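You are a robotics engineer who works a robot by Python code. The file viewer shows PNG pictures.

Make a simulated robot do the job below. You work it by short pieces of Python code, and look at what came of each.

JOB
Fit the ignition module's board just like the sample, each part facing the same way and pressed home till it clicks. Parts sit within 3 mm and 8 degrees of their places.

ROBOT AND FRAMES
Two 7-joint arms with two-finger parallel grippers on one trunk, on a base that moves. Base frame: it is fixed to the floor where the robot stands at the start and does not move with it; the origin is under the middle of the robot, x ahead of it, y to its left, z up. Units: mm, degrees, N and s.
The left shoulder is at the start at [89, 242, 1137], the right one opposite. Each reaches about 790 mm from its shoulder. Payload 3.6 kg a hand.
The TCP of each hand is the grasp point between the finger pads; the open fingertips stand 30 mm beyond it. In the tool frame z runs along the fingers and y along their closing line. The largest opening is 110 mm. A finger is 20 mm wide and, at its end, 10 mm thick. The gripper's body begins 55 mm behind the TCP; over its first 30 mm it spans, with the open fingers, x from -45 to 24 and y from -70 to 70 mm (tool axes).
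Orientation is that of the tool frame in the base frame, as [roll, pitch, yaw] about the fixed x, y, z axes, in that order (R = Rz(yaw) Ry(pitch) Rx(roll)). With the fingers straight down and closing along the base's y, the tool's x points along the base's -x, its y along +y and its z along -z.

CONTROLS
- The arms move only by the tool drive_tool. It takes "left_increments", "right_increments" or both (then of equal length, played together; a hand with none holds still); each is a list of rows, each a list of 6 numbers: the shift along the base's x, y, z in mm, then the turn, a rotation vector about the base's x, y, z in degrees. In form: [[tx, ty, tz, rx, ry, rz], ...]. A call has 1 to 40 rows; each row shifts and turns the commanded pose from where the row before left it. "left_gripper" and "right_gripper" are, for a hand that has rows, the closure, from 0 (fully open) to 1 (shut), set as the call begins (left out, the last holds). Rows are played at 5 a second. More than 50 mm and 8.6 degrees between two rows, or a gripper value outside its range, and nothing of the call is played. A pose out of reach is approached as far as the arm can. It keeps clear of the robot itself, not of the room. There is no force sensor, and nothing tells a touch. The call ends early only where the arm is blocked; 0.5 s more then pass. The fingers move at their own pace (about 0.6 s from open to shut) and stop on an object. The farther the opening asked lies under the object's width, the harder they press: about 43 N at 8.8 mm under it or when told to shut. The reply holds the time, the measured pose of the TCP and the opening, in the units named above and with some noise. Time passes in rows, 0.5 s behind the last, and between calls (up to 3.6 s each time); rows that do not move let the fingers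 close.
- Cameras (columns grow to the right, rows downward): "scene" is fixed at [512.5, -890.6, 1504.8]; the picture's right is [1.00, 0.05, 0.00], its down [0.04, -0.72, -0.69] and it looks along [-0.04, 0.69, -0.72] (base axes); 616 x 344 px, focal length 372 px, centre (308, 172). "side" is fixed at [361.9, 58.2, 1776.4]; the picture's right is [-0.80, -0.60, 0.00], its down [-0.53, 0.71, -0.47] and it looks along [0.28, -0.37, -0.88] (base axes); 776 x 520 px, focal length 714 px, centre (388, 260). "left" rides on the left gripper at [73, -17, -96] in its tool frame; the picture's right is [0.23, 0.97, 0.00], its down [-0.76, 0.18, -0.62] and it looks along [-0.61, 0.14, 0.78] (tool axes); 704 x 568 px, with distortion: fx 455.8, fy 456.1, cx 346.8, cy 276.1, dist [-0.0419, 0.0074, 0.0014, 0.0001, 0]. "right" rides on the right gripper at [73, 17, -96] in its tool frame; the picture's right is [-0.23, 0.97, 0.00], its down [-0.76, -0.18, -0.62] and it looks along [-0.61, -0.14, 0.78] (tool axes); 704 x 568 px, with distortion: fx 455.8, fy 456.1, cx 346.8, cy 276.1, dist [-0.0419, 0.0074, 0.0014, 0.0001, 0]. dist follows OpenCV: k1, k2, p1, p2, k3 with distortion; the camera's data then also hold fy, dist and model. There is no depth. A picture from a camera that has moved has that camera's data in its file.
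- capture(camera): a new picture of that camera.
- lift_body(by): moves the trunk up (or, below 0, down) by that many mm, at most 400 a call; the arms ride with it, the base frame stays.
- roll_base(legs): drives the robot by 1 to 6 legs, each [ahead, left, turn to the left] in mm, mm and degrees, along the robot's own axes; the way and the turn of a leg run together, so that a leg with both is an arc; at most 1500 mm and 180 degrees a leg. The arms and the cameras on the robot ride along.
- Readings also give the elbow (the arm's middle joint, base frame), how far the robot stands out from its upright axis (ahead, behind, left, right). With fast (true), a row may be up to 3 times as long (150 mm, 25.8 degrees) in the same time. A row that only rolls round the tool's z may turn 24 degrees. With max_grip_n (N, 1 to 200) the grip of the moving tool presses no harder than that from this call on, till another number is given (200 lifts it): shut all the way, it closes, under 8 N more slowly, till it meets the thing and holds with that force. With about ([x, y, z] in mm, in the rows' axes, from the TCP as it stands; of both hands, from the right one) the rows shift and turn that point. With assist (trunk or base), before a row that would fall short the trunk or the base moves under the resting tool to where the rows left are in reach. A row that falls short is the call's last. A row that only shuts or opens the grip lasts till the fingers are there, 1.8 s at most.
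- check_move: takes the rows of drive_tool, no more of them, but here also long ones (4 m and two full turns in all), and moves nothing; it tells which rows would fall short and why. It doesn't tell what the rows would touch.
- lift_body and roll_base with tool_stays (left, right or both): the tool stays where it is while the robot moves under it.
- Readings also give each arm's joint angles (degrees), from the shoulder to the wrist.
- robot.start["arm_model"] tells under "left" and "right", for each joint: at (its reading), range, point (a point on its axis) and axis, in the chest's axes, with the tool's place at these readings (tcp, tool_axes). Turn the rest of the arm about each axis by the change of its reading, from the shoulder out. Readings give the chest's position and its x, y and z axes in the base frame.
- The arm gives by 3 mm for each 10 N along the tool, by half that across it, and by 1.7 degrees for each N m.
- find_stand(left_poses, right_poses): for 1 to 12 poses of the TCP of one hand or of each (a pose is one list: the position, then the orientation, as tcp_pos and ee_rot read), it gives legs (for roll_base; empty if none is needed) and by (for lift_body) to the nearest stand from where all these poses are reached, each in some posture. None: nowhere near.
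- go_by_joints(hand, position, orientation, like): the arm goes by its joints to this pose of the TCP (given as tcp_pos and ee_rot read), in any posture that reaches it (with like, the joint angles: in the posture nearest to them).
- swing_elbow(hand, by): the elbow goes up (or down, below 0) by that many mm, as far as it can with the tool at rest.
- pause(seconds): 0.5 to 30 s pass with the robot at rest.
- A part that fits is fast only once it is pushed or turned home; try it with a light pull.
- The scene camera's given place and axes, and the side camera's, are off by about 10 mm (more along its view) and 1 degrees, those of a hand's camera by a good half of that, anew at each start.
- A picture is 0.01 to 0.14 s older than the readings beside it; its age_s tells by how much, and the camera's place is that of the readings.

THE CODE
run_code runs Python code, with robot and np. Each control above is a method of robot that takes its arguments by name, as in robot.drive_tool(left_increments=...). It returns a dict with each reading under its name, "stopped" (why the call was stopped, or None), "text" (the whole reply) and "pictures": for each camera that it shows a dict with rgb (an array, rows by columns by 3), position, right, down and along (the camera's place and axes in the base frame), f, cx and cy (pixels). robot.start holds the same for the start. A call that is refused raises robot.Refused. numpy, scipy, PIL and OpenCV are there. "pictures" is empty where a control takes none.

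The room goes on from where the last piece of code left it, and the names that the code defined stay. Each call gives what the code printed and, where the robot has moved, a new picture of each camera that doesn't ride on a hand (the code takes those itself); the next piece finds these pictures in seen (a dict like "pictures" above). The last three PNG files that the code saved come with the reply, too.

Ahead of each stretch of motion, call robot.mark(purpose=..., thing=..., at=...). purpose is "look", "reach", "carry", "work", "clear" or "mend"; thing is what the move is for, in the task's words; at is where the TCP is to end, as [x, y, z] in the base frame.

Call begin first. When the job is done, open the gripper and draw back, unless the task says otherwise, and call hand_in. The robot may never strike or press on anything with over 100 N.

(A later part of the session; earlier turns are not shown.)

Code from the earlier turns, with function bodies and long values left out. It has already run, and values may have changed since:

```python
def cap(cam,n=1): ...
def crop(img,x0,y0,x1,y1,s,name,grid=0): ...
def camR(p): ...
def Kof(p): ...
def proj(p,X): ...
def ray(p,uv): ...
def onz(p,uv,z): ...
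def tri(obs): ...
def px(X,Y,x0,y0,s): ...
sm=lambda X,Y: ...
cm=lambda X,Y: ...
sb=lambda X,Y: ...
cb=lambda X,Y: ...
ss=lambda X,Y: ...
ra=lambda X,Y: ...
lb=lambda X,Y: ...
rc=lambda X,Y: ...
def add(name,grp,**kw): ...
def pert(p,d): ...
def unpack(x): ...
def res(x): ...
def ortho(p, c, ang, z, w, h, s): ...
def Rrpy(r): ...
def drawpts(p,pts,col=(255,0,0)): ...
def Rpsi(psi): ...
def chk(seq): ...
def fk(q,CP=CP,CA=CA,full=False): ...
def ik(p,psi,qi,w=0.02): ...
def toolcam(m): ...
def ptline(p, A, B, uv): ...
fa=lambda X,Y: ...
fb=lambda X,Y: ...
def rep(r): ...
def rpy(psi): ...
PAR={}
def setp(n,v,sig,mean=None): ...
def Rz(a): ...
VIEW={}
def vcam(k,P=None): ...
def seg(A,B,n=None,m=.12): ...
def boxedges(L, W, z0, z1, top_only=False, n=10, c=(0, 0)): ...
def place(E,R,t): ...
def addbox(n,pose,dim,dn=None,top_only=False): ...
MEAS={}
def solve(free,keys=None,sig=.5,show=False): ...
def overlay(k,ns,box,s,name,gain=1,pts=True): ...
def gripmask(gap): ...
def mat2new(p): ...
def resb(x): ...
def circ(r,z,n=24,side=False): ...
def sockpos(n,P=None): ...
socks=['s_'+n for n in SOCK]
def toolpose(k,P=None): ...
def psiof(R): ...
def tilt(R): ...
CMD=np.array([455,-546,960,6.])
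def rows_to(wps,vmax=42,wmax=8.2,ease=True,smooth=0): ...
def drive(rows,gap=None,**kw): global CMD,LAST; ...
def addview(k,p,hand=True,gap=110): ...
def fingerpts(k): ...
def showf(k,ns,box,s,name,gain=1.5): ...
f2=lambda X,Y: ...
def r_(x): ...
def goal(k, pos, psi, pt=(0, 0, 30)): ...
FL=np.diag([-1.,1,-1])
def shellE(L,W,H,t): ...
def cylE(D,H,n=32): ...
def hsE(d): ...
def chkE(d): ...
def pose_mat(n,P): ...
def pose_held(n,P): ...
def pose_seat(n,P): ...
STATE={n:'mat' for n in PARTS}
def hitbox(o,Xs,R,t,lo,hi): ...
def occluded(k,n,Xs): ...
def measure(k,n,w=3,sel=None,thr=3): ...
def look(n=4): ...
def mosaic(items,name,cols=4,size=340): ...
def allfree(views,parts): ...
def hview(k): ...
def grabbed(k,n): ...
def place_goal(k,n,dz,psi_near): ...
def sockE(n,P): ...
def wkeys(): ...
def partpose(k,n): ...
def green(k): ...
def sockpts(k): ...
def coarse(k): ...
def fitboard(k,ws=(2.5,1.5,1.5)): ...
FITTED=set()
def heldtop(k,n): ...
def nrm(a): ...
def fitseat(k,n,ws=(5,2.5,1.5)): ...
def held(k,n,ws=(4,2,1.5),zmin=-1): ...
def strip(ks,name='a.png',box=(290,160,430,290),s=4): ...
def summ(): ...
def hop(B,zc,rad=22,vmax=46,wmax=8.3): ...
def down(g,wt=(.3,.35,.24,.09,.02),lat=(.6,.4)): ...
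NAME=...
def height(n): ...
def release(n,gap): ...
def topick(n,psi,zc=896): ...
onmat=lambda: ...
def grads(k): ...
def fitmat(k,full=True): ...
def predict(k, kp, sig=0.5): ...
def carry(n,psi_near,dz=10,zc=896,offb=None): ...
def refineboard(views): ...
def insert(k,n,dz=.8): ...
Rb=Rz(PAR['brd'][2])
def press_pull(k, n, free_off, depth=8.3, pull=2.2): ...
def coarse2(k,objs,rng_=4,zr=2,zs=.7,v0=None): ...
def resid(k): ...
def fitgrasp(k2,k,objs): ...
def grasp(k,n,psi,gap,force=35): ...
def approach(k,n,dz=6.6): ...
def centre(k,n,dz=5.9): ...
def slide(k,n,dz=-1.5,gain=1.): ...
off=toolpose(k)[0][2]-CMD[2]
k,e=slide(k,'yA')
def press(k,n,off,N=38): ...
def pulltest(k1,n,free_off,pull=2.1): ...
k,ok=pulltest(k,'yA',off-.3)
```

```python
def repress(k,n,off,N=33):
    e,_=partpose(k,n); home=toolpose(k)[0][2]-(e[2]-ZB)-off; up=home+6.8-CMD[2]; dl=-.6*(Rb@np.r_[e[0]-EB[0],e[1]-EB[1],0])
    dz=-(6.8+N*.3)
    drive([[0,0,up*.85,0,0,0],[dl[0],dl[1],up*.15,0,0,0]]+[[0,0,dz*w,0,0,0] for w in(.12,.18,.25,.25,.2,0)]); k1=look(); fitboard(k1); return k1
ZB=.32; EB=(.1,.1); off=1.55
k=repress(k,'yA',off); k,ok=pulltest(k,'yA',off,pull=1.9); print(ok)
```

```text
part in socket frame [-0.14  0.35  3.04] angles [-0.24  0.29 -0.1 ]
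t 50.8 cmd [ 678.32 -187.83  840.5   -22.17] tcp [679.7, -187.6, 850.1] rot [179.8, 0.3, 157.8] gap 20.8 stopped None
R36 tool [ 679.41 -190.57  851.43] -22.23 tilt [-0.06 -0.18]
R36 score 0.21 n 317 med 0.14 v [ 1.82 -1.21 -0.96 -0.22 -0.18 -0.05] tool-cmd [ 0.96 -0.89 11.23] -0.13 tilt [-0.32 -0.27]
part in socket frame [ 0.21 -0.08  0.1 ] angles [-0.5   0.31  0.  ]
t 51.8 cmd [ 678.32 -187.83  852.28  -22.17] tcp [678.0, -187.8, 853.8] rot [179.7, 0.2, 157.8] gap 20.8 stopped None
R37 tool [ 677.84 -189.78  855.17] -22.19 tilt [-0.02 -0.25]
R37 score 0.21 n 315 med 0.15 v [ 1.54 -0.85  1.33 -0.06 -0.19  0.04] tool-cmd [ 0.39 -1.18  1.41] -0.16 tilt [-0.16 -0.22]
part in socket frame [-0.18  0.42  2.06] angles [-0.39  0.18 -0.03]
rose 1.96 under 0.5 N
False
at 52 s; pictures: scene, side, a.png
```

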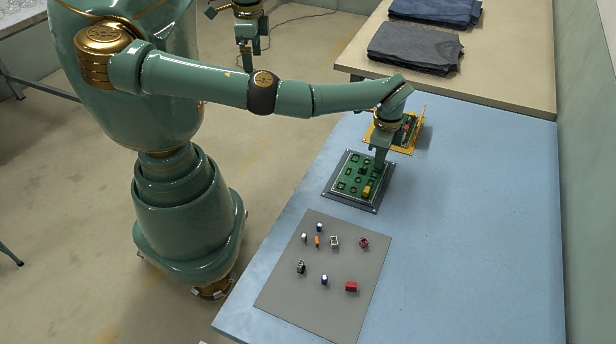

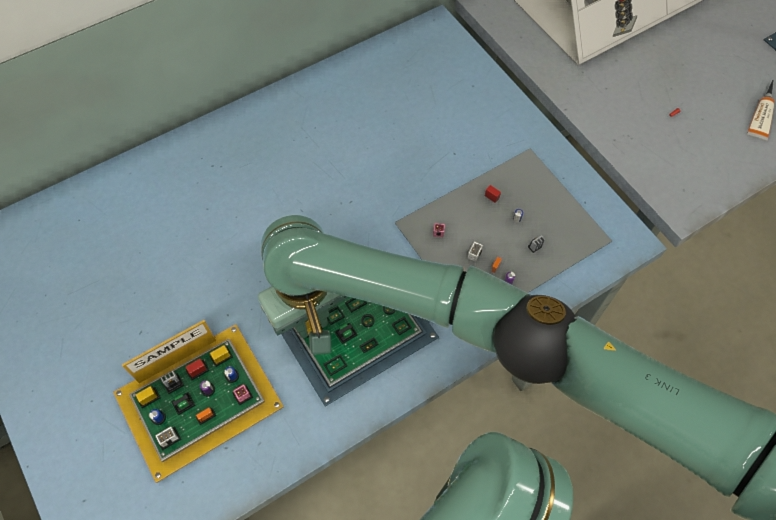

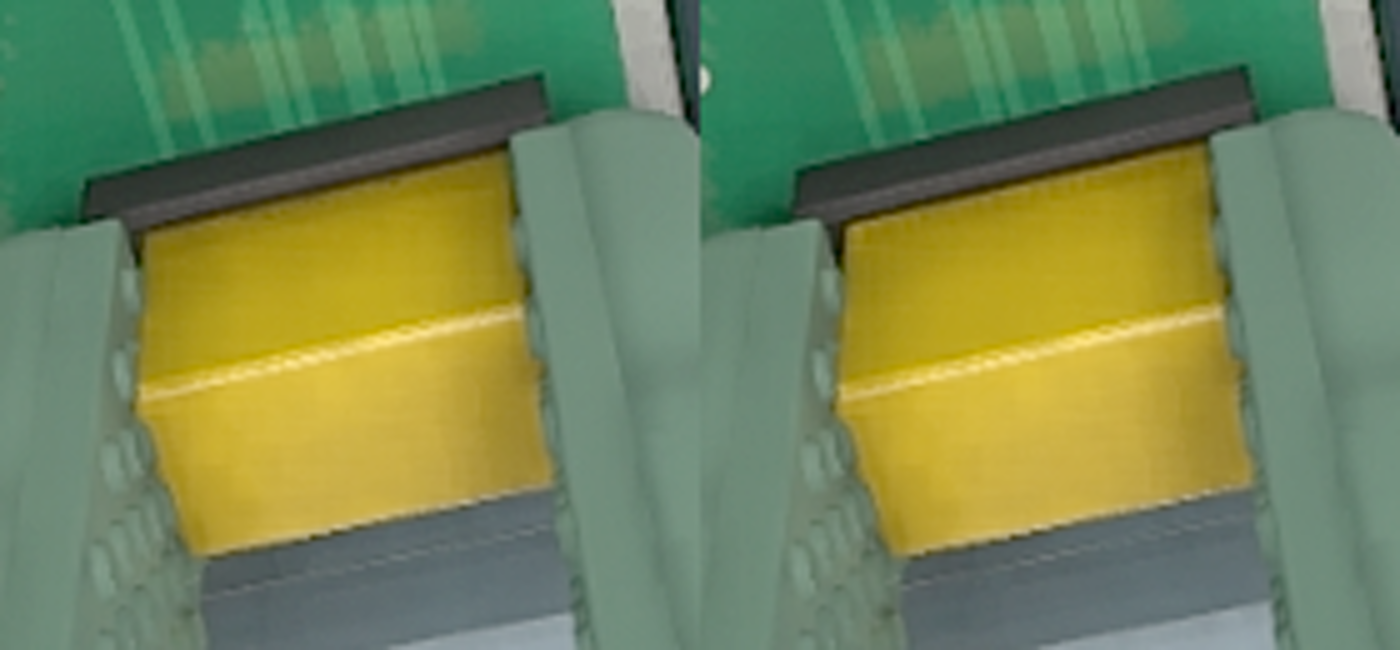

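```python
ZB=.15
k=repress(k,'yA',off); e1,_=partpose(k,'yA'); home=toolpose(k)[0][2]+.1-off; dz=home-CMD[2]
drive([[0,0,dz*w,0,0,0] for w in(.3,.3,.22,.12,.06,0)]); k2=look(); fitboard(k2); e2,_=partpose(k2,'yA'); print('at zero load rose',e2[2]-e1[2])
drive([[0,0,.5,0,0,0],[0,0,.5,0,0,0],[0]*6]); k2=look(); fitboard(k2); e2,_=partpose(k2,'yA'); print('at +1 rose',e2[2]-e1[2]); k=k2
```

```text
part in socket frame [-0.18  0.42  2.06] angles [-0.39  0.18 -0.03]
t 53.6 cmd [ 678.56 -187.74  840.33  -22.17] tcp [677.7, -187.4, 849.9] rot [179.8, 0.2, 157.7] gap 20.8 stopped None
R38 tool [ 678.87 -190.26  851.98] -22.22 tilt [ 0.07 -0.04]
R38 score 0.21 n 317 med 0.15 v [ 1.86 -1.02 -0.12 -0.24 -0.18 -0.06] tool-cmd [ 0.78 -1.03 11.43] -0.11 tilt [-0.21 -0.13]
part in socket frame [ 0.22 -0.04  0.13] angles [-0.33  0.25  0.02]
t 54.9 cmd [ 678.56 -187.74  850.31  -22.17] tcp [677.8, -187.4, 850.0] rot [179.9, 0.1, 157.7] gap 20.8 stopped None
R39 tool [ 677.36 -189.99  852.3 ] -22.22 tilt [-0.13  0.08]
R39 score 0.21 n 317 med 0.14 v [ 2.36  0.15  1.01 -0.13 -0.07  0.01] tool-cmd [ 0.86 -1.    1.47] -0.1 tilt [-0.24  0.  ]
part in socket frame [ 0.23 -0.04  0.15] angles [-0.22  0.33  0.03]
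at zero load rose 0.019716870423508226
t 55.9 cmd [ 678.56 -187.74  851.31  -22.17] tcp [678.2, -187.8, 852.5] rot [179.9, 0.2, 157.7] gap 20.8 stopped None
R40 tool [ 678.   -188.81  853.92] -22.31 tilt [-0.15  0.08]
R40 score 0.21 n 311 med 0.13 v [ 1.16 -0.51  1.29 -0.16 -0.06 -0.01] tool-cmd [ 0.59 -0.64  1.5 ] -0.16 tilt [-0.29 -0.02]
part in socket frame [0.44 0.33 1.18] angles [-0.25  0.37 -0.04]
at +1 rose 1.0481680173051018
at 56 s; pictures: scene, side
```

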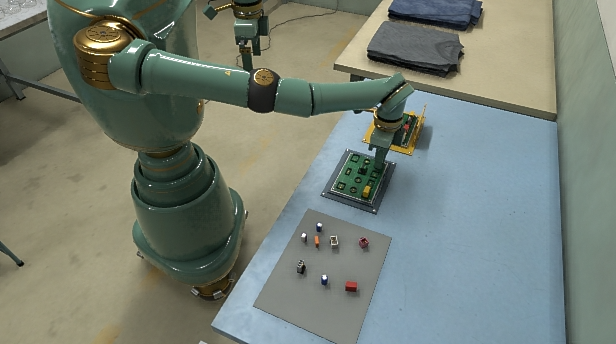

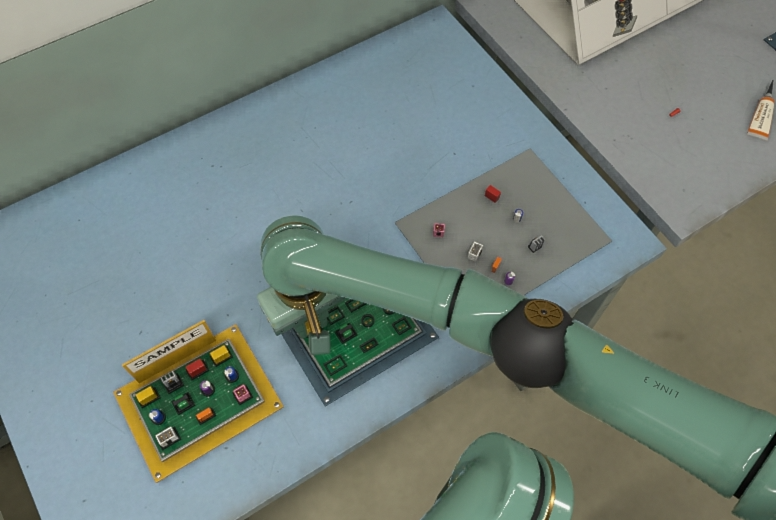

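```python
def repress(k,n,off,N=48,lift=11):
    e,_=partpose(k,n); home=toolpose(k)[0][2]-(e[2]-ZB)-off; up=home+lift-CMD[2]; dl=-.6*(Rb@np.r_[e[0]-EB[0],e[1]-EB[1],0])
    d2=-(lift-6.); dz=-(6+N*.3)
    drive([[0,0,up*.55,0,0,0],[0,0,up*.45,0,0,0],[dl[0],dl[1],0,0,0,0],[0,0,d2*.6,0,0,0],[0,0,d2*.4,0,0,0]],gap=0,max_grip_n=200); k1=look(); fitboard(k1); e,_=partpose(k1,n)
    if np.hypot(e[0]-EB[0],e[1]-EB[1])>1.0: print('off centre'); return k1,False
    dl=-.8*(Rb@np.r_[e[0]-EB[0],e[1]-EB[1],0])
    drive([[dl[0],dl[1],dz*.04,0,0,0]]+[[0,0,dz*w,0,0,0] for w in(.12,.16,.24,.24,.2,0)]); k1=look(); fitboard(k1); return k1,True
def pulltest(k1,n,free_off,pull=1.8):
    e1,_=partpose(k1,n); home=toolpose(k1)[0][2]+.1-free_off; dz=home-CMD[2]
    drive([[0,0,dz*w,0,0,0] for w in(.45,.35,.2)]+[[0,0,pull*.7,0,0,0],[0,0,pull*.3,0,0,0]]); k2=look(); fitboard(k2); e2,_=partpose(k2,n)
    rose=e2[2]-e1[2]; print('rose',round(rose,2),'under',round((CMD[2]+free_off-toolpose(k2)[0][2])/.3,1),'N'); strip([k1,k2],s=5)
    return k2,rose<.6
k,go=repress(k,'yA',off)
if go: k,ok=pulltest(k,'yA',off); print(ok)
```

```text
part in socket frame [0.44 0.33 1.18] angles [-0.25  0.37 -0.04]
t 57.0 cmd [ 678.62 -187.98  856.23  -22.17] tcp [678.7, -187.3, 855.9] rot [179.9, 0.1, 157.7] gap 20.7 stopped None
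R41 tool [ 678.51 -190.7   857.18] -22.24 tilt [0.   0.11]
R41 score 0.2 n 342 med 0.14 v [ 2.37 -0.24 -1.05 -0.24 -0.16 -0.  ] tool-cmd [ 0.7  -0.81  1.95] -0.17 tilt [-0.24 -0.02]
part in socket frame [0.14 0.04 6.55] angles [-0.23  0.33 -0.04]
t 58.5 cmd [ 678.56 -187.99  835.83  -22.17] tcp [678.0, -188.3, 849.5] rot [179.9, 0.1, 158.0] gap 20.7 stopped None
R42 tool [ 678.31 -190.08  851.21] -22.04 tilt [-0.06  0.02]
R42 score 0.21 n 314 med 0.14 v [ 1.99 -0.18 -0.32 -0.26 -0.14  0.03] tool-cmd [ 0.79 -0.75 15.87] 0.03 tilt [-0.28 -0.13]
part in socket frame [ 0.2  -0.05  0.07] angles [-0.36  0.32  0.16]
t 59.6 cmd [ 678.56 -187.99  852.05  -22.17] tcp [679.0, -188.0, 851.7] rot [179.8, -0.2, 157.9] gap 20.7 stopped None
R43 tool [ 680.3  -189.38  852.57] -22.18 tilt [0.09 0.14]
R43 score 0.2 n 316 med 0.16 v [ 0.59 -1.65 -0.02 -0.17 -0.22 -0.38] tool-cmd [ 1.   -0.7  -0.25] 0.16 tilt [-0.34  0.23]
part in socket frame [ 0.2  -0.02  0.17] angles [-0.03  0.51  0.29]
rose 0.1 under 6.0 N
True
at 60 s; pictures: scene, side, a.png
```

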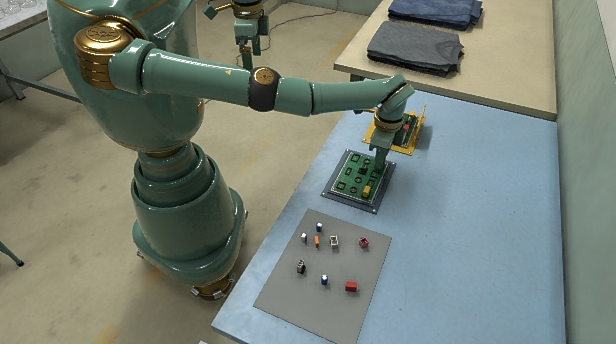

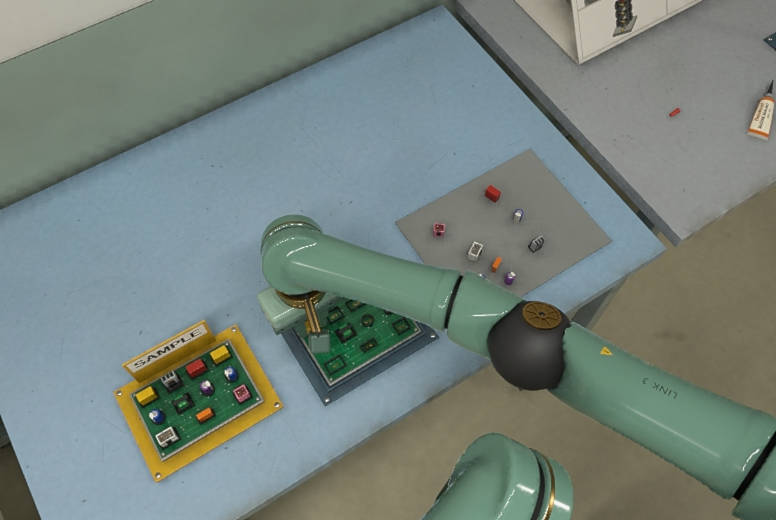

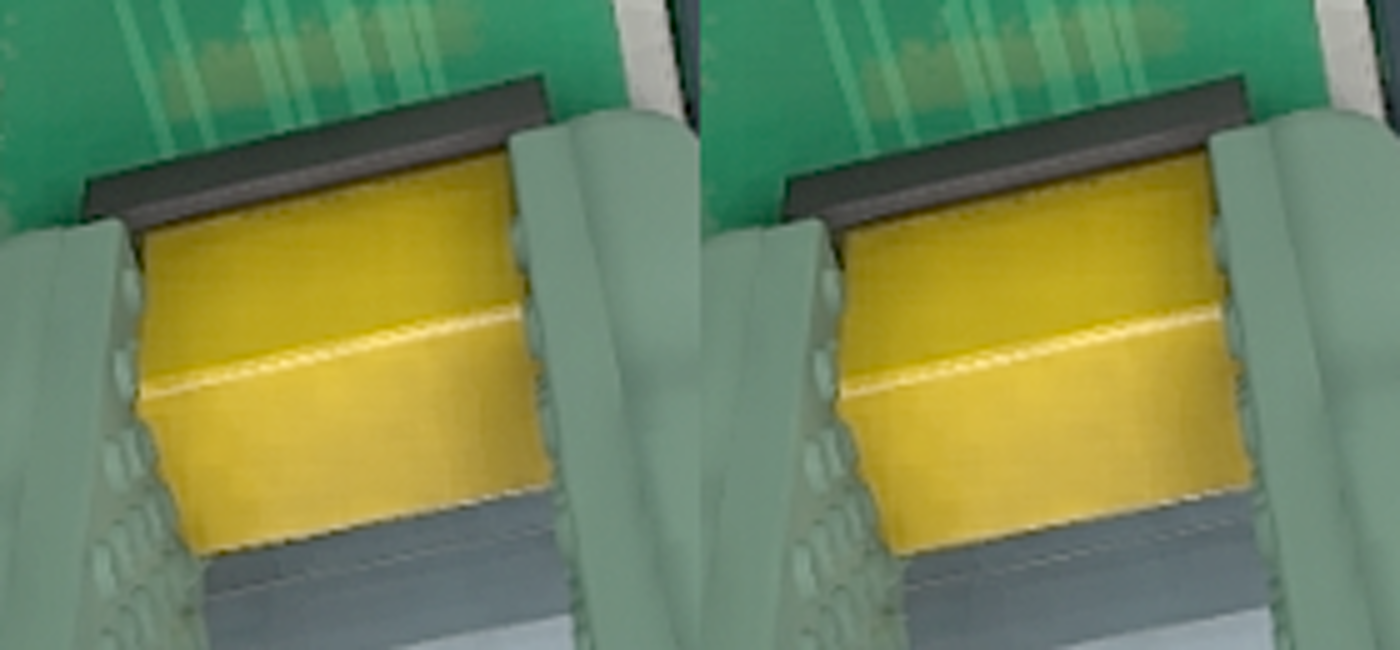

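```python
k=release('yA',28); FITTED.add('yA')
def chkseq(seq):
    rows=[];p=CMD.copy()
    for q in seq:
        q=np.array(q,float); d=q-p; rows.append([d[0],d[1],d[2],0,0,d[3]]); p=q
    print(robot.check_move(right_increments=rows)['text'])
H=PAR['hs']; sh=sockpos('hs'); sr=sockpos('red')
chkseq([[*CMD[:2],896,-22],[*H[:2],896,-16],[*H[:2],844,-16],[*H[:2],900,-16],[575,-360,900,70],[*sh[:2],900,159],[*sh[:2],845,159],[*sh[:2],900,159],[*PAR['red'][:2],896,176],[*PAR['red'][:2],842,176],[*PAR['red'][:2],896,176],[*sr[:2],896,69],[*sr[:2],842,69]])
print(H,PAR['d_hs'])
```

```text
t 60.3 cmd [ 678.56 -187.99  852.05  -22.17] tcp [680.1, -189.6, 851.8] rot [-179.7, 0.0, 157.8] gap 27.7 stopped None
R44 tool [ 679.62 -190.66  854.12] -22.19 tilt [-0.37  0.25]
R44 score 0.21 n 319 med 0.15 v [ 0.82 -0.84  0.28 -0.17 -0.05 -0.16] tool-cmd [ 1.3  -1.97  1.55] 0.08 tilt [-0.59  0.19]
seat yA [-0.01 -0.06  1.36 -0.01 -0.1   1.41]
every row is in reach
[ 492.85 -503.6   253.05] [17.78 13.55  3.   18.23 -6.55  2.01 26.39]
at 60 s; pictures: scene, side
```

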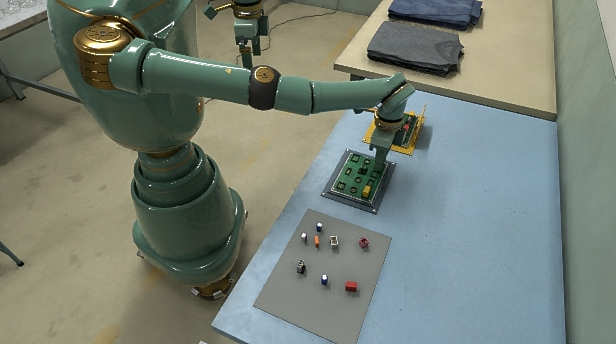

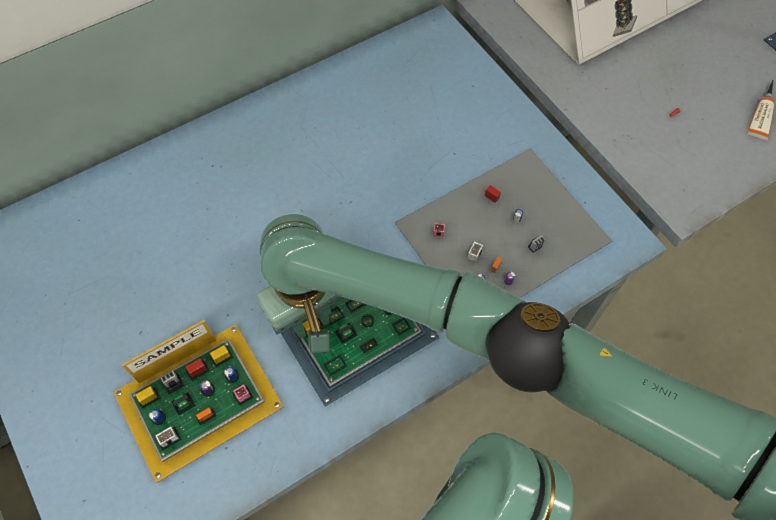

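```python
overlay('R44',socks+['b_yA'],(270,140,450,290),8,'a.png',1.5)
strip(['R43','R44','R10','R14'],'b.png',box=(295,160,425,290),s=3)
print(resid('R44'))
for kk,n in(('R10','yB'),('R14','yB'),('R44','yA')):
    fitboard(kk); setp('b_'+n,[0]*6,[.3,.3,2,.5,.5,3])
    for q in [q for q in MEAS if q[1]=='b_'+n]: MEAS.pop(q)
    fitseat(kk,n)
```

```text
{'s_yL': (18, 0.05), 's_hs': (33, 0.07), 's_red': (64, 0.11), 's_yR': (20, 0.06), 's_bL': (35, 0.21), 's_chk': (18, 0.13), 's_pur': (43, 0.23), 's_bR': (8, 0.27), 's_wht': (1, 1.17), 's_org': (27, 0.07), 'b_yB': (52, 0.41), 'b_yA': (37, 0.12)}
R10 score 0.22 n 271 med 0.12 v [-0.07 -0.42 -0.27 -0.16  0.05 -0.03] tool-cmd [ 0.55 -3.42  0.87] 0.01 tilt [-0.27 -0.27]
seat yB [ 0.2  -0.07  1.7  -0.06  0.1   0.56]
R14 score 0.22 n 299 med 0.13 v [-0.77 -0.98 -0.49 -0.11 -0.04 -0.05] tool-cmd [ 0.63 -2.54  1.73] -0.03 tilt [-0.25 -0.04]
seat yB [ 0.12 -0.02  0.29 -0.05 -0.02  0.61]
R44 score 0.21 n 378 med 0.15 v [ 0.77 -0.82  0.27 -0.16 -0.03 -0.16] tool-cmd [ 1.29 -1.98  1.56] 0.09 tilt [-0.57  0.19]
seat yA [-0.01 -0.06  1.37 -0.01 -0.1   1.41]
at 60 s; pictures: a.png, b.png
```

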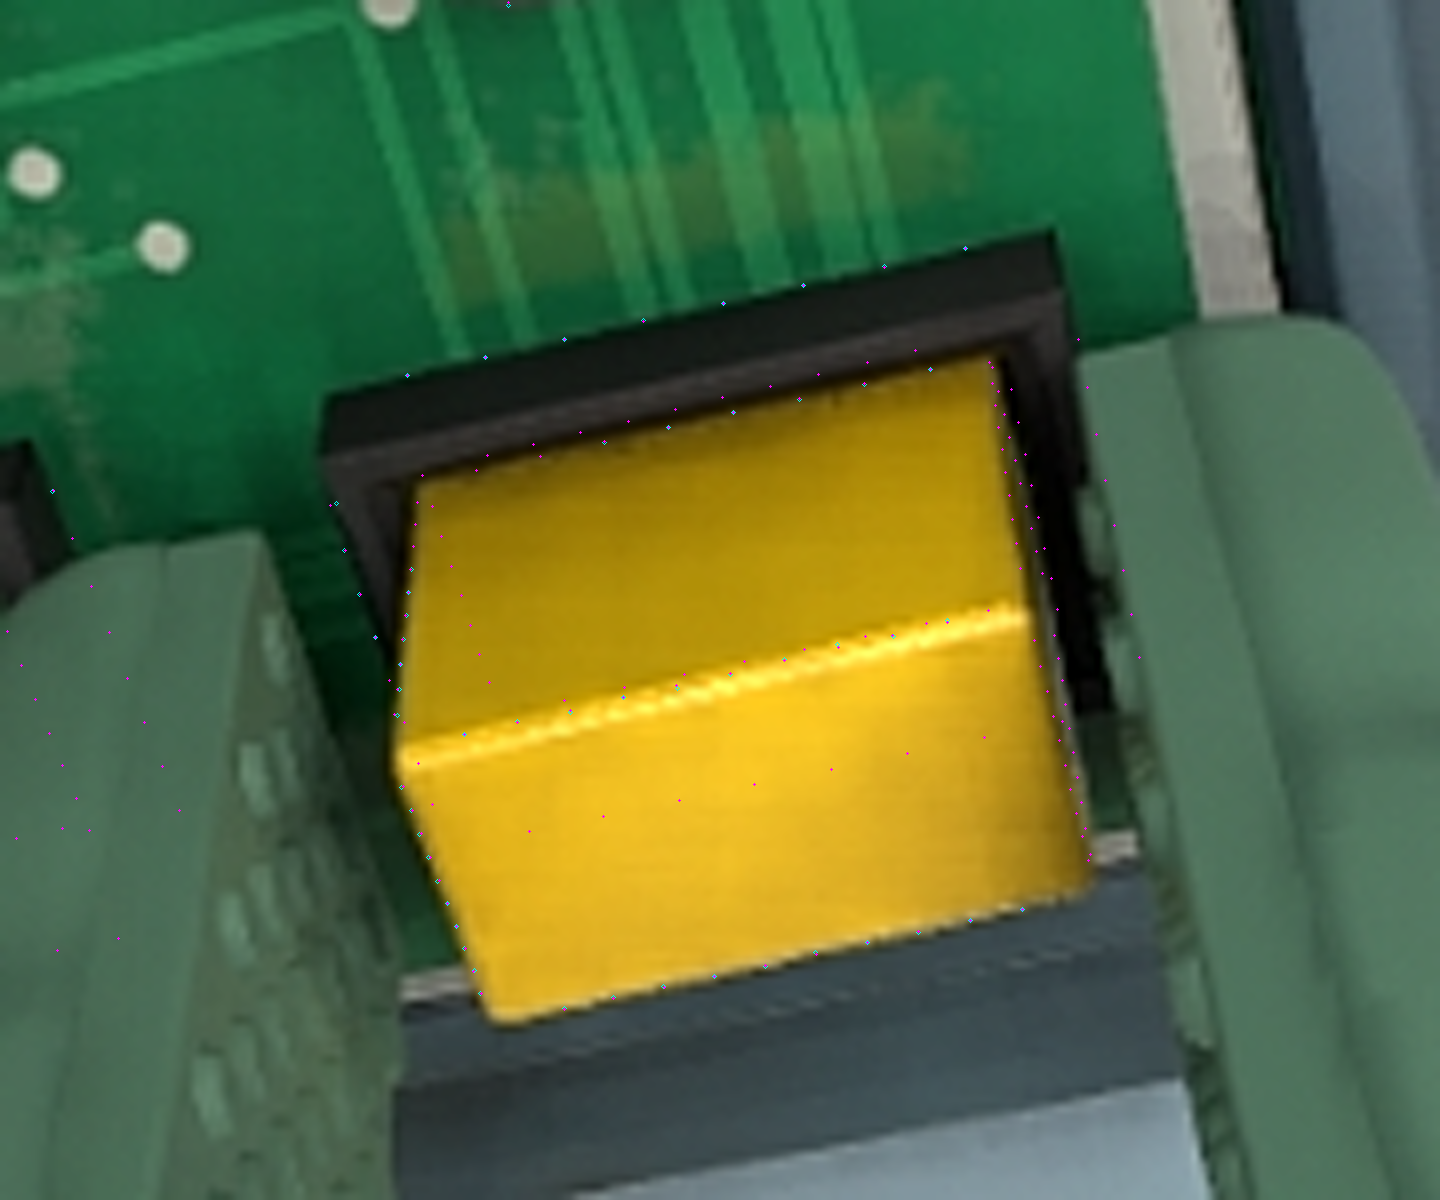

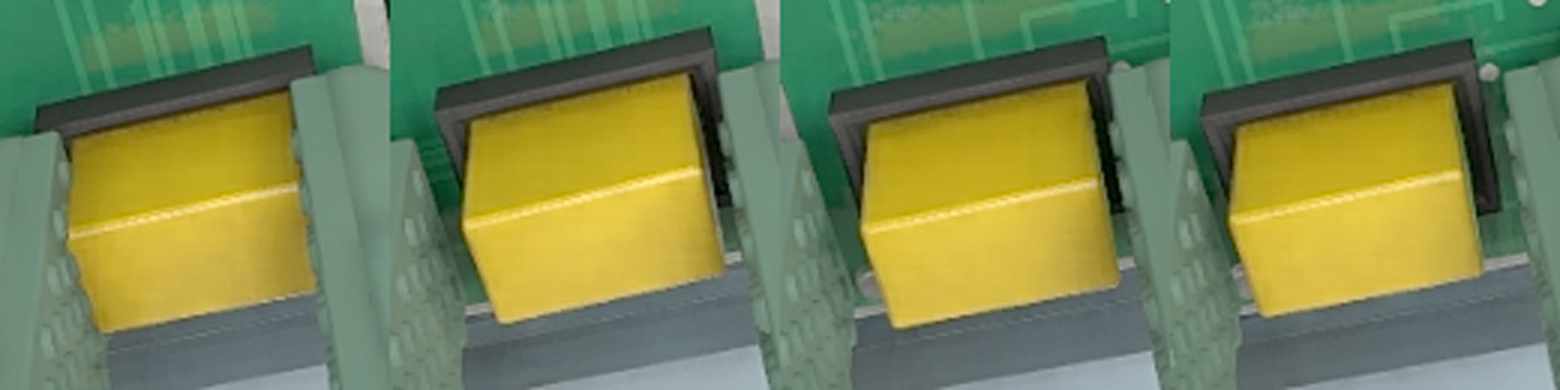

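```python
print('age',VIEW['R43']['p']['age_s'],VIEW['R25']['p']['age_s'],VIEW['R13']['p']['age_s'])
FITTED.discard('yA'); k='R44'
for q in [q for q in MEAS if q[1]=='b_yA']: MEAS.pop(q)
Rs,ts=pose_seat('yA',PAR); p,R=toolpose(k); print('part in hand frame',(R@FL).T@(ts-p))
robot.mark(purpose='mend',thing=NAME['yA'],at=[678.5,-187.5,851])
g=goal(k,[ts[0],ts[1],p[2]-30],PAR['brd'][2]-90+.3); dg=g-CMD; print(dg)
r=drive([[dg[0]*.7,dg[1]*.7,0,0,0,dg[3]]]); r=drive([[0]*6],gap=0,max_grip_n=40)
STATE['yA']='held'; k=look(); fitboard(k)
p,R=toolpose(k); t=(R@FL).T@(ts-p); t[1]=-.27; setp('h_yA',np.r_[t,0,0,90],[2,.1,.05,.3,.3,2]); held(k,'yA',zmin=6); partpose(k,'yA'); strip([k],s=6)
```

```text
age 0.044 0.039 0.035
part in hand frame [ -0.5    0.97 -38.33]
[-0.14  1.01 -0.    1.42]
t 60.9 cmd [ 678.47 -187.28  852.05  -20.76] tcp [678.3, -188.6, 851.5] rot [180.0, -0.1, 159.3] gap 27.7 stopped None
t 61.6 cmd [ 678.47 -187.28  852.05  -20.76] tcp [678.5, -188.8, 851.6] rot [179.9, -0.1, 159.3] gap 20.8 stopped None
R45 tool [ 680.   -190.59  853.26] -20.74 tilt [-0.06  0.25]
R45 score 0.21 n 327 med 0.16 v [ 1.09 -1.26 -0.57 -0.12 -0.1  -0.04] tool-cmd [ 1.08 -1.93  1.04] -0.01 tilt [-0.21  0.21]
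held yA [  0.52  -0.18 -37.82  -0.21  -0.11  90.23]
part in socket frame [-0.36 -0.41  1.37] angles [0.01 0.48 0.43]
at 62 s; pictures: scene, side, a.png
```

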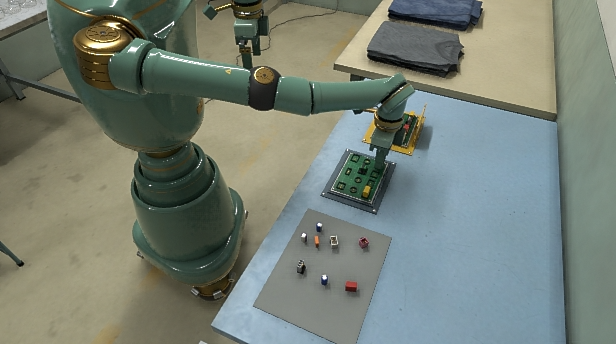

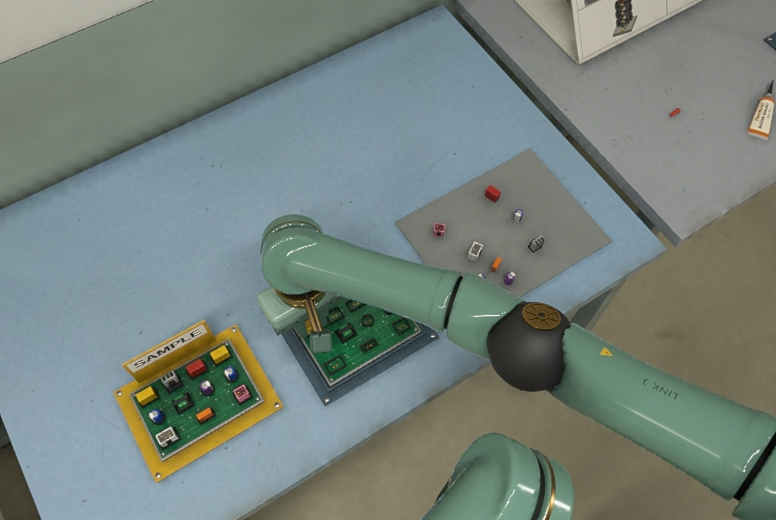

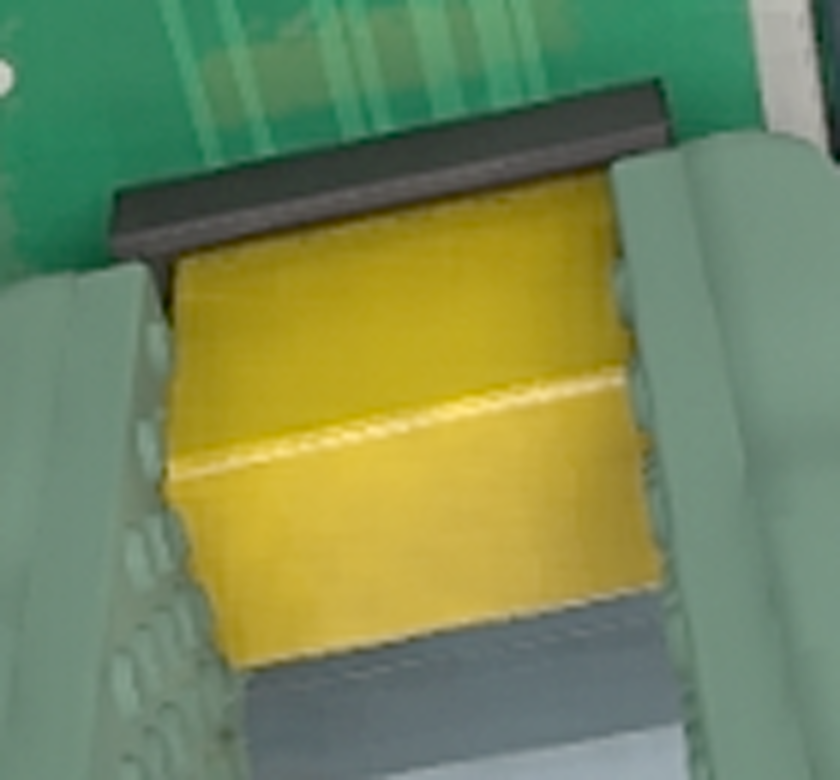

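```python
def repress(k,n,off,N=38,lift=16):
    e,_=partpose(k,n); home=toolpose(k)[0][2]-(e[2]-ZB)-off; up=home+lift-CMD[2]; dl=-.7*(Rb@np.r_[e[0]-EB[0],e[1]-EB[1],0])
    d2=-(lift-6.); dz=-(6+N*.3)
    drive([[0,0,up*.3,0,0,0],[dl[0],dl[1],up*.5,0,0,0],[0,0,up*.2,0,0,0],[0,0,d2*.3,0,0,0],[0,0,d2*.5,0,0,0],[0,0,d2*.2,0,0,0]]); k1=look(); fitboard(k1); e,_=partpose(k1,n)
    if np.hypot(e[0]-EB[0],e[1]-EB[1])>1.0: print('off centre'); return k1,False
    dl=-.8*(Rb@np.r_[e[0]-EB[0],e[1]-EB[1],0])
    drive([[dl[0],dl[1],dz*.04,0,0,0]]+[[0,0,dz*w,0,0,0] for w in(.12,.16,.24,.24,.2,0,0)]); k1=look(); fitboard(k1); return k1,True
def pulltest(k1,n,free_off,pull=1.3):
    e1,_=partpose(k1,n); home=toolpose(k1)[0][2]+.1-free_off; dz=home-CMD[2]
    drive([[0,0,dz*w,0,0,0] for w in(.45,.35,.2)]+[[0,0,pull,0,0,0],[0]*6,[0]*6]); k2=look(); fitboard(k2); e2,_=partpose(k2,n)
    rose=e2[2]-e1[2]; print('rose',round(rose,2),'under',round((CMD[2]+free_off-toolpose(k2)[0][2])/.3,1),'N'); strip([k1,k2],s=5)
    return k2,rose<.5
robot.mark(purpose='work',thing=NAME['yA'],at=[678.5,-187.5,850.5])
EB=(.05,0.); ZB=.15; off=1.4
k,go=repress(k,'yA',off)
if go: k,ok=pulltest(k,'yA',off); print(ok)
```

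```text
part in socket frame [-0.36 -0.41  1.37] angles [0.01 0.48 0.43]
t 63.2 cmd [ 678.3  -186.91  856.47  -20.76] tcp [678.0, -186.5, 857.6] rot [180.0, -0.1, 159.3] gap 20.8 stopped None
R46 tool [ 678.68 -188.67  859.43] -20.75 tilt [-0.17  0.27]
R46 score 0.2 n 340 med 0.15 v [ 1.02 -1.55  0.16 -0.08 -0.01 -0.04] tool-cmd [ 0.11 -0.39  1.97] 0.04 tilt [-0.25  0.22]
part in socket frame [1.   1.33 6.72] angles [0.01 0.52 0.48]
off centre
at 63 s; pictures: scene, side
```

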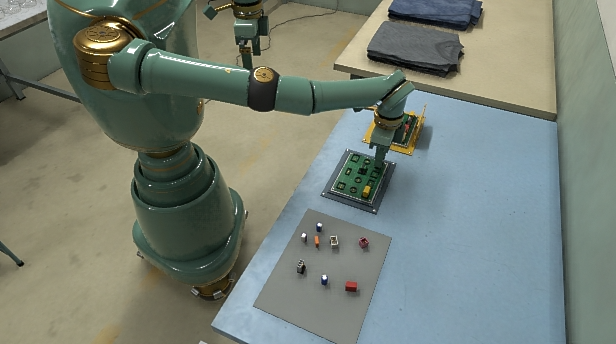

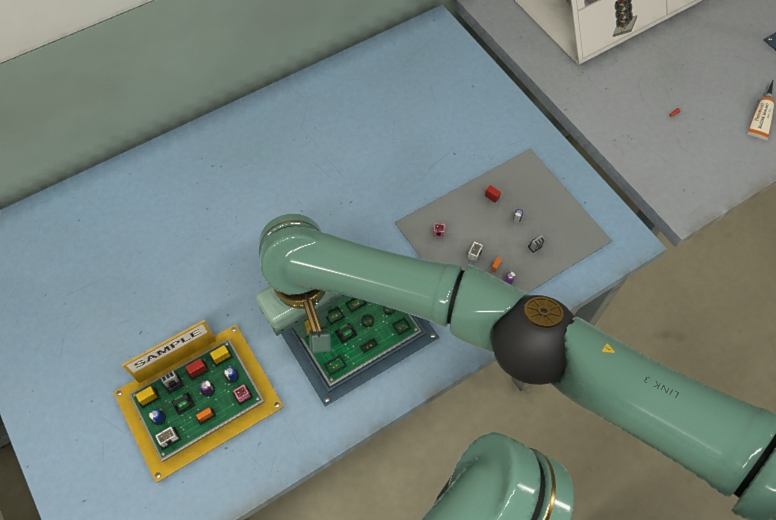

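```python
def stroke(k,n,off,N=38,gain=.9):
    e,a=partpose(k,n); dl=-gain*(Rb@np.r_[e[0]-EB[0],e[1]-EB[1],0]); dz=-(e[2]-ZB+N*.3)
    robot.mark(purpose='work',thing=NAME[n],at=[float(CMD[0]),float(CMD[1]),float(CMD[2]-e[2])])
    drive([[dl[0],dl[1],dz*.04,0,0,0]]+[[0,0,dz*w,0,0,0] for w in(.12,.16,.24,.24,.2,0)]); k1=look(); fitboard(k1); return k1
k,e=centre(k,'yA',6.)
if np.hypot(e[0]-EB[0],e[1]-EB[1])<.9:
    off=toolpose(k)[0][2]-CMD[2]; k=stroke(k,'yA',off); e,_=partpose(k,'yA')
    if e[2]<1: k,ok=pulltest(k,'yA',off-.2); print(ok)
```

```text
step [ 0.89 -1.41 -0.72 -0.48]
t 63.6 cmd [ 679.19 -188.32  855.75  -21.23] tcp [678.8, -188.1, 857.4] rot [-180.0, -0.3, 158.8] gap 20.8 stopped None
R47 tool [ 678.82 -191.21  857.3 ] -21.27 tilt [-0.09  0.43]
R47 score 0.2 n 344 med 0.16 v [ 1.64 -0.84 -0.49 -0.17 -0.02 -0.03] tool-cmd [-0.02 -1.18  1.65] -0.03 tilt [-0.22  0.3 ]
part in socket frame [-0.79 -0.1   5.67] angles [ 0.09  0.52 -0.06]
part in socket frame [-0.79 -0.1   5.67] angles [ 0.09  0.52 -0.06]
t 65.2 cmd [ 679.37 -187.58  838.83  -21.23] tcp [679.2, -187.3, 850.9] rot [-179.9, -0.1, 158.8] gap 20.8 stopped None
R48 tool [ 679.54 -190.19  851.77] -21.22 tilt [-0.11  0.19]
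R48 score 0.21 n 323 med 0.16 v [ 1.26 -1.14 -0.36 -0.15 -0.04 -0.07] tool-cmd [ 0.11 -1.15 12.71] 0.04 tilt [-0.26  0.12]
part in socket frame [ 0.06 -0.25 -0.19] angles [-0.09  0.49  0.01]
part in socket frame [ 0.06 -0.25 -0.19] angles [-0.09  0.49  0.01]
t 66.4 cmd [ 679.37 -187.58  851.49  -21.23] tcp [679.0, -187.9, 851.0] rot [179.8, -0.2, 158.7] gap 20.8 stopped None
R49 tool [ 679.09 -191.03  853.16] -21.27 tilt [0.01 0.2 ]
R49 score 0.2 n 326 med 0.19 v [ 2.6  -1.97  0.47 -0.14 -0.17 -0.28] tool-cmd [ 0.14 -1.02  0.27] 0.07 tilt [-0.32  0.26]
part in socket frame [ 0.12 -0.15  0.04] angles [0.02 0.6  0.04]
rose 0.23 under 3.9 N
True
at 66 s; pictures: scene, side, a.png
```

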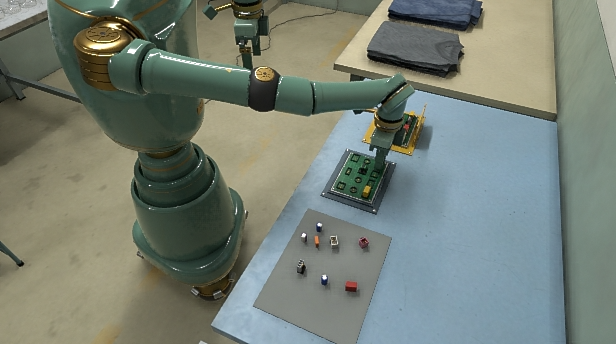

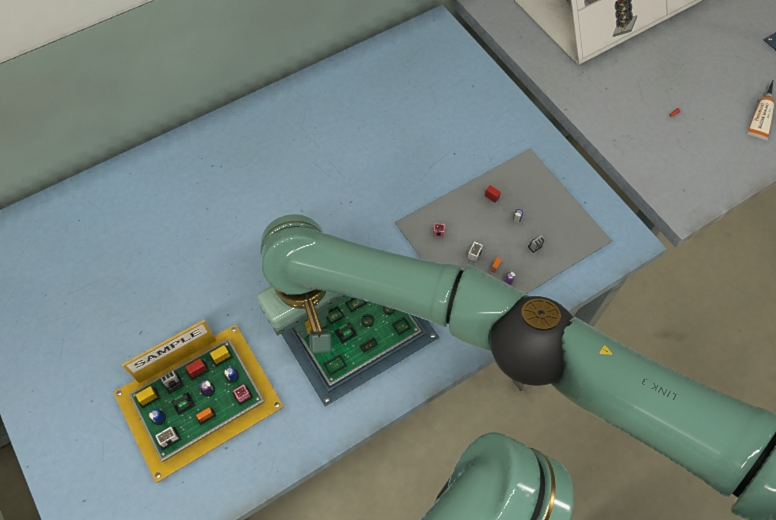

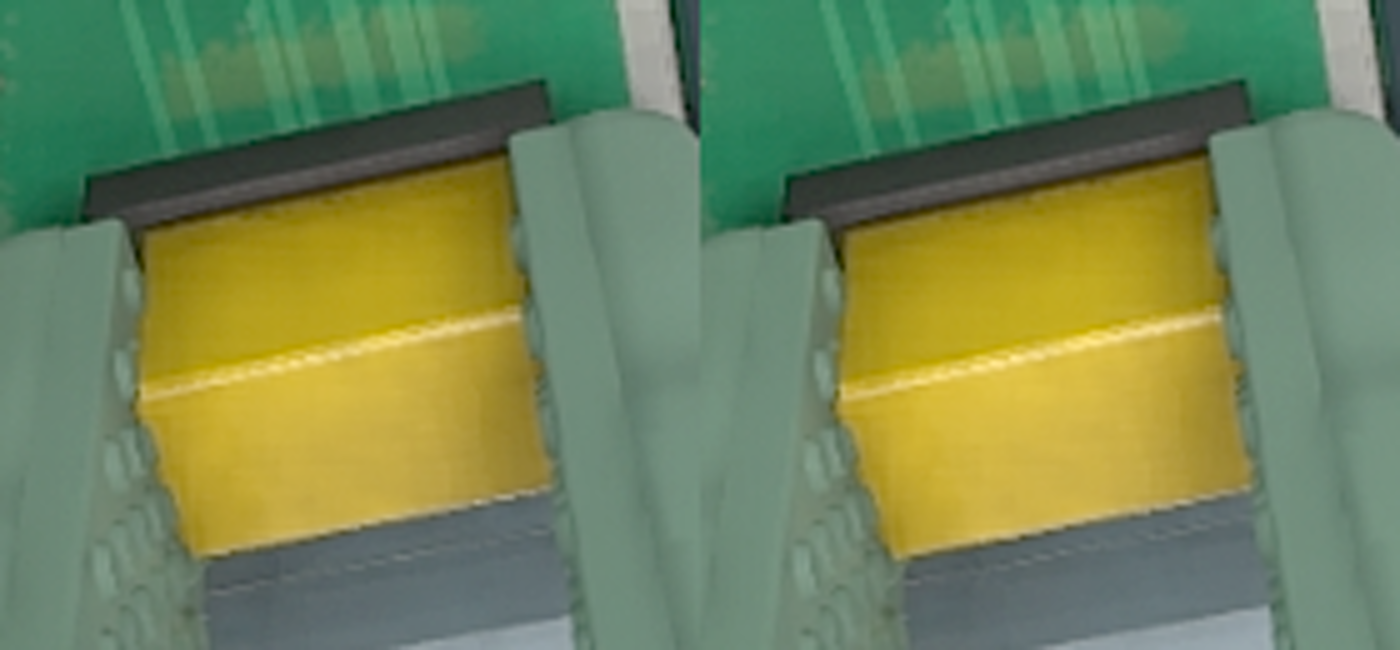

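```python
drive([[0,0,.7,0,0,0],[0]*6,[0]*6]); k=look(); fitboard(k); e,_=partpose(k,'yA')
if e[2]<.5: k=release('yA',28)
```

```text
t 67.1 cmd [ 679.37 -187.58  852.19  -21.23] tcp [679.1, -187.9, 851.1] rot [179.8, -0.2, 158.7] gap 20.8 stopped None
R50 tool [ 679.22 -191.14  853.28] -21.28 tilt [0.01 0.18]
R50 score 0.21 n 325 med 0.19 v [ 2.64 -2.16  0.45 -0.13 -0.18 -0.31] tool-cmd [ 0.14 -1.01 -0.42] 0.09 tilt [-0.34  0.27]
part in socket frame [ 0.12 -0.15  0.05] angles [0.02 0.62 0.06]
t 67.8 cmd [ 679.37 -187.58  852.19  -21.23] tcp [679.1, -188.3, 853.1] rot [179.9, 0.0, 158.7] gap 27.8 stopped None
R51 tool [ 679.5  -189.87  854.01] -21.3 tilt [-0.11  0.06]
R51 score 0.2 n 316 med 0.14 v [ 0.88 -0.66 -0.47 -0.11 -0.06 -0.14] tool-cmd [ 0.03 -1.31  1.93] 0.0 tilt [-0.28  0.05]
seat yA [ 0.07 -0.05  0.17 -0.03 -0.11  0.47]
at 68 s; pictures: scene, side
```

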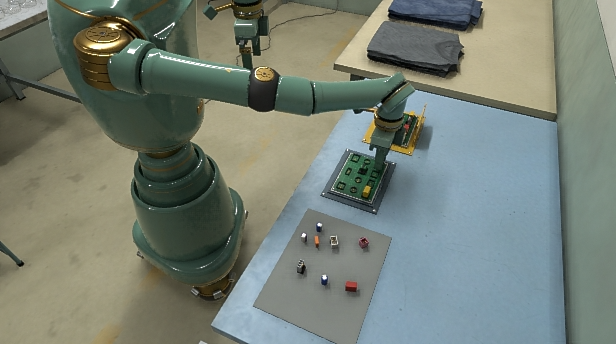

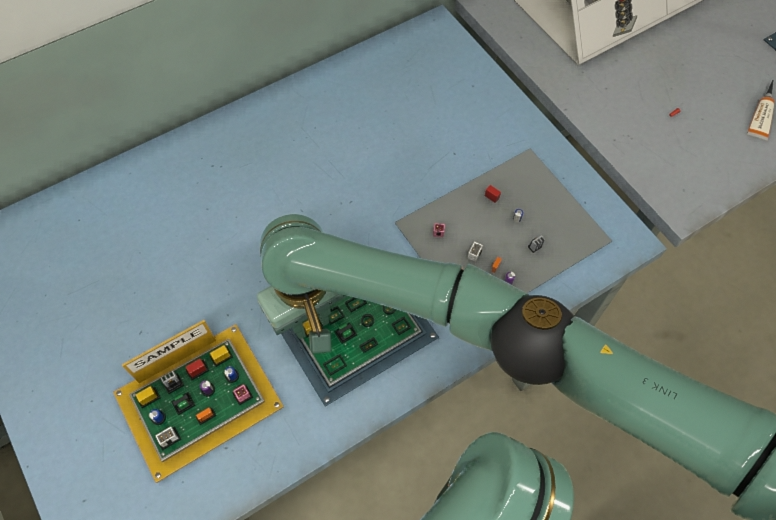

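```python
FITTED.add('yA')
def hop(B,zc,rad=22,vmax=46,wmax=8.3):
    A=CMD.copy(); B=np.array(B,float); zc=max(zc,A[2],B[2]); D=np.linalg.norm(B[:2]-A[:2]); e=np.r_[(B[:2]-A[:2])/max(D,1e-6),0]
    A1=np.r_[A[:2],zc]; B1=np.r_[B[:2],zc]; ra=min(rad,zc-A[2]); rb=min(rad,zc-B[2]); rh=min(2*rad,D/2); t=np.linspace(0,1,30)[:,None]
    bez=lambda a,b,c:(1-t)**2*a+2*t*(1-t)*b+t*t*c
    mid=np.vstack([bez(A1-[0,0,ra],A1,A1+e*rh),(A1+e*rh)*(1-t)+(B1-e*rh)*t,bez(B1-e*rh,B1,B1-[0,0,rb])])
    s=np.r_[0,np.cumsum(np.linalg.norm(np.diff(mid[:,:2],axis=0),axis=1))]; ps=A[3]+(B[3]-A[3])*s/max(s[-1],1e-6)
    W=np.vstack([A,np.c_[mid,ps],B]); dW=np.diff(W,axis=0)
    dl=np.maximum(np.linalg.norm(dW[:,:3],axis=1)/vmax,np.abs(dW[:,3])/wmax)+1e-9; s=np.r_[0,np.cumsum(dl)]
    a=[.2,.4,.6,.8]; b=[.75,.52,.34,.2,.1,.04,.01]; n=max(0,int(np.ceil(s[-1]-sum(a)-sum(b)))); wt=np.array(a+[1]*n+b)
    tt=np.r_[0,np.cumsum(wt)]/wt.sum()*s[-1]; Pp=np.stack([np.interp(tt,s,W[:,i]) for i in range(4)],1)
    return [[float(a[0]),float(a[1]),float(a[2]),0.,0.,float(a[3])] for a in np.diff(Pp,axis=0)]
OFFM=np.array([0,-2.,.5,-.1])
k=topick('hs',PAR['hs'][2]-270,zc=900); fitmat(k); print(resid(k),PAR['hs'],PAR['d_hs'])
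overlay(k,['mat']+onmat(),(0,0,704,480),2,'a.png',1.3); mosaic([(k,'hs')],'b.png',1,700)
```

```text
17 every row is in reach
t 71.5 cmd [ 492.85 -501.6   870.21  -16.85] tcp [491.4, -502.0, 869.6] rot [179.8, 0.0, 163.1] gap 27.8 stopped None
R52 tool [ 493.16 -505.21  871.11] -16.94 tilt [ 0.03 -0.03]
R52 score 10.3 [-0.04  0.95  0.1 ] v [ 0.14 -0.15 -0.29  0.05  0.14  0.07] tool-cmd [ 0.13 -3.3   0.81] -0.03 tilt [ 0.18 -0.16] mount [-5.08 -2.77 11.66  0.23 -0.01 -0.01] zm [802.38]
{'mat': (64, 0.23), 'red': (90, 0.29), 'org': (63, 0.18), 'wht': (89, 0.34), 'pnk': (123, 0.2), 'bA': (43, 0.2), 'bB': (20, 0.59), 'pur': (34, 0.55), 'hs': (40, 0.17)} [ 492.98 -503.84  251.92] [17.82 13.48  2.99 18.19 -6.58  1.89 26.13]
at 72 s; pictures: scene, side, a.png, b.png
```

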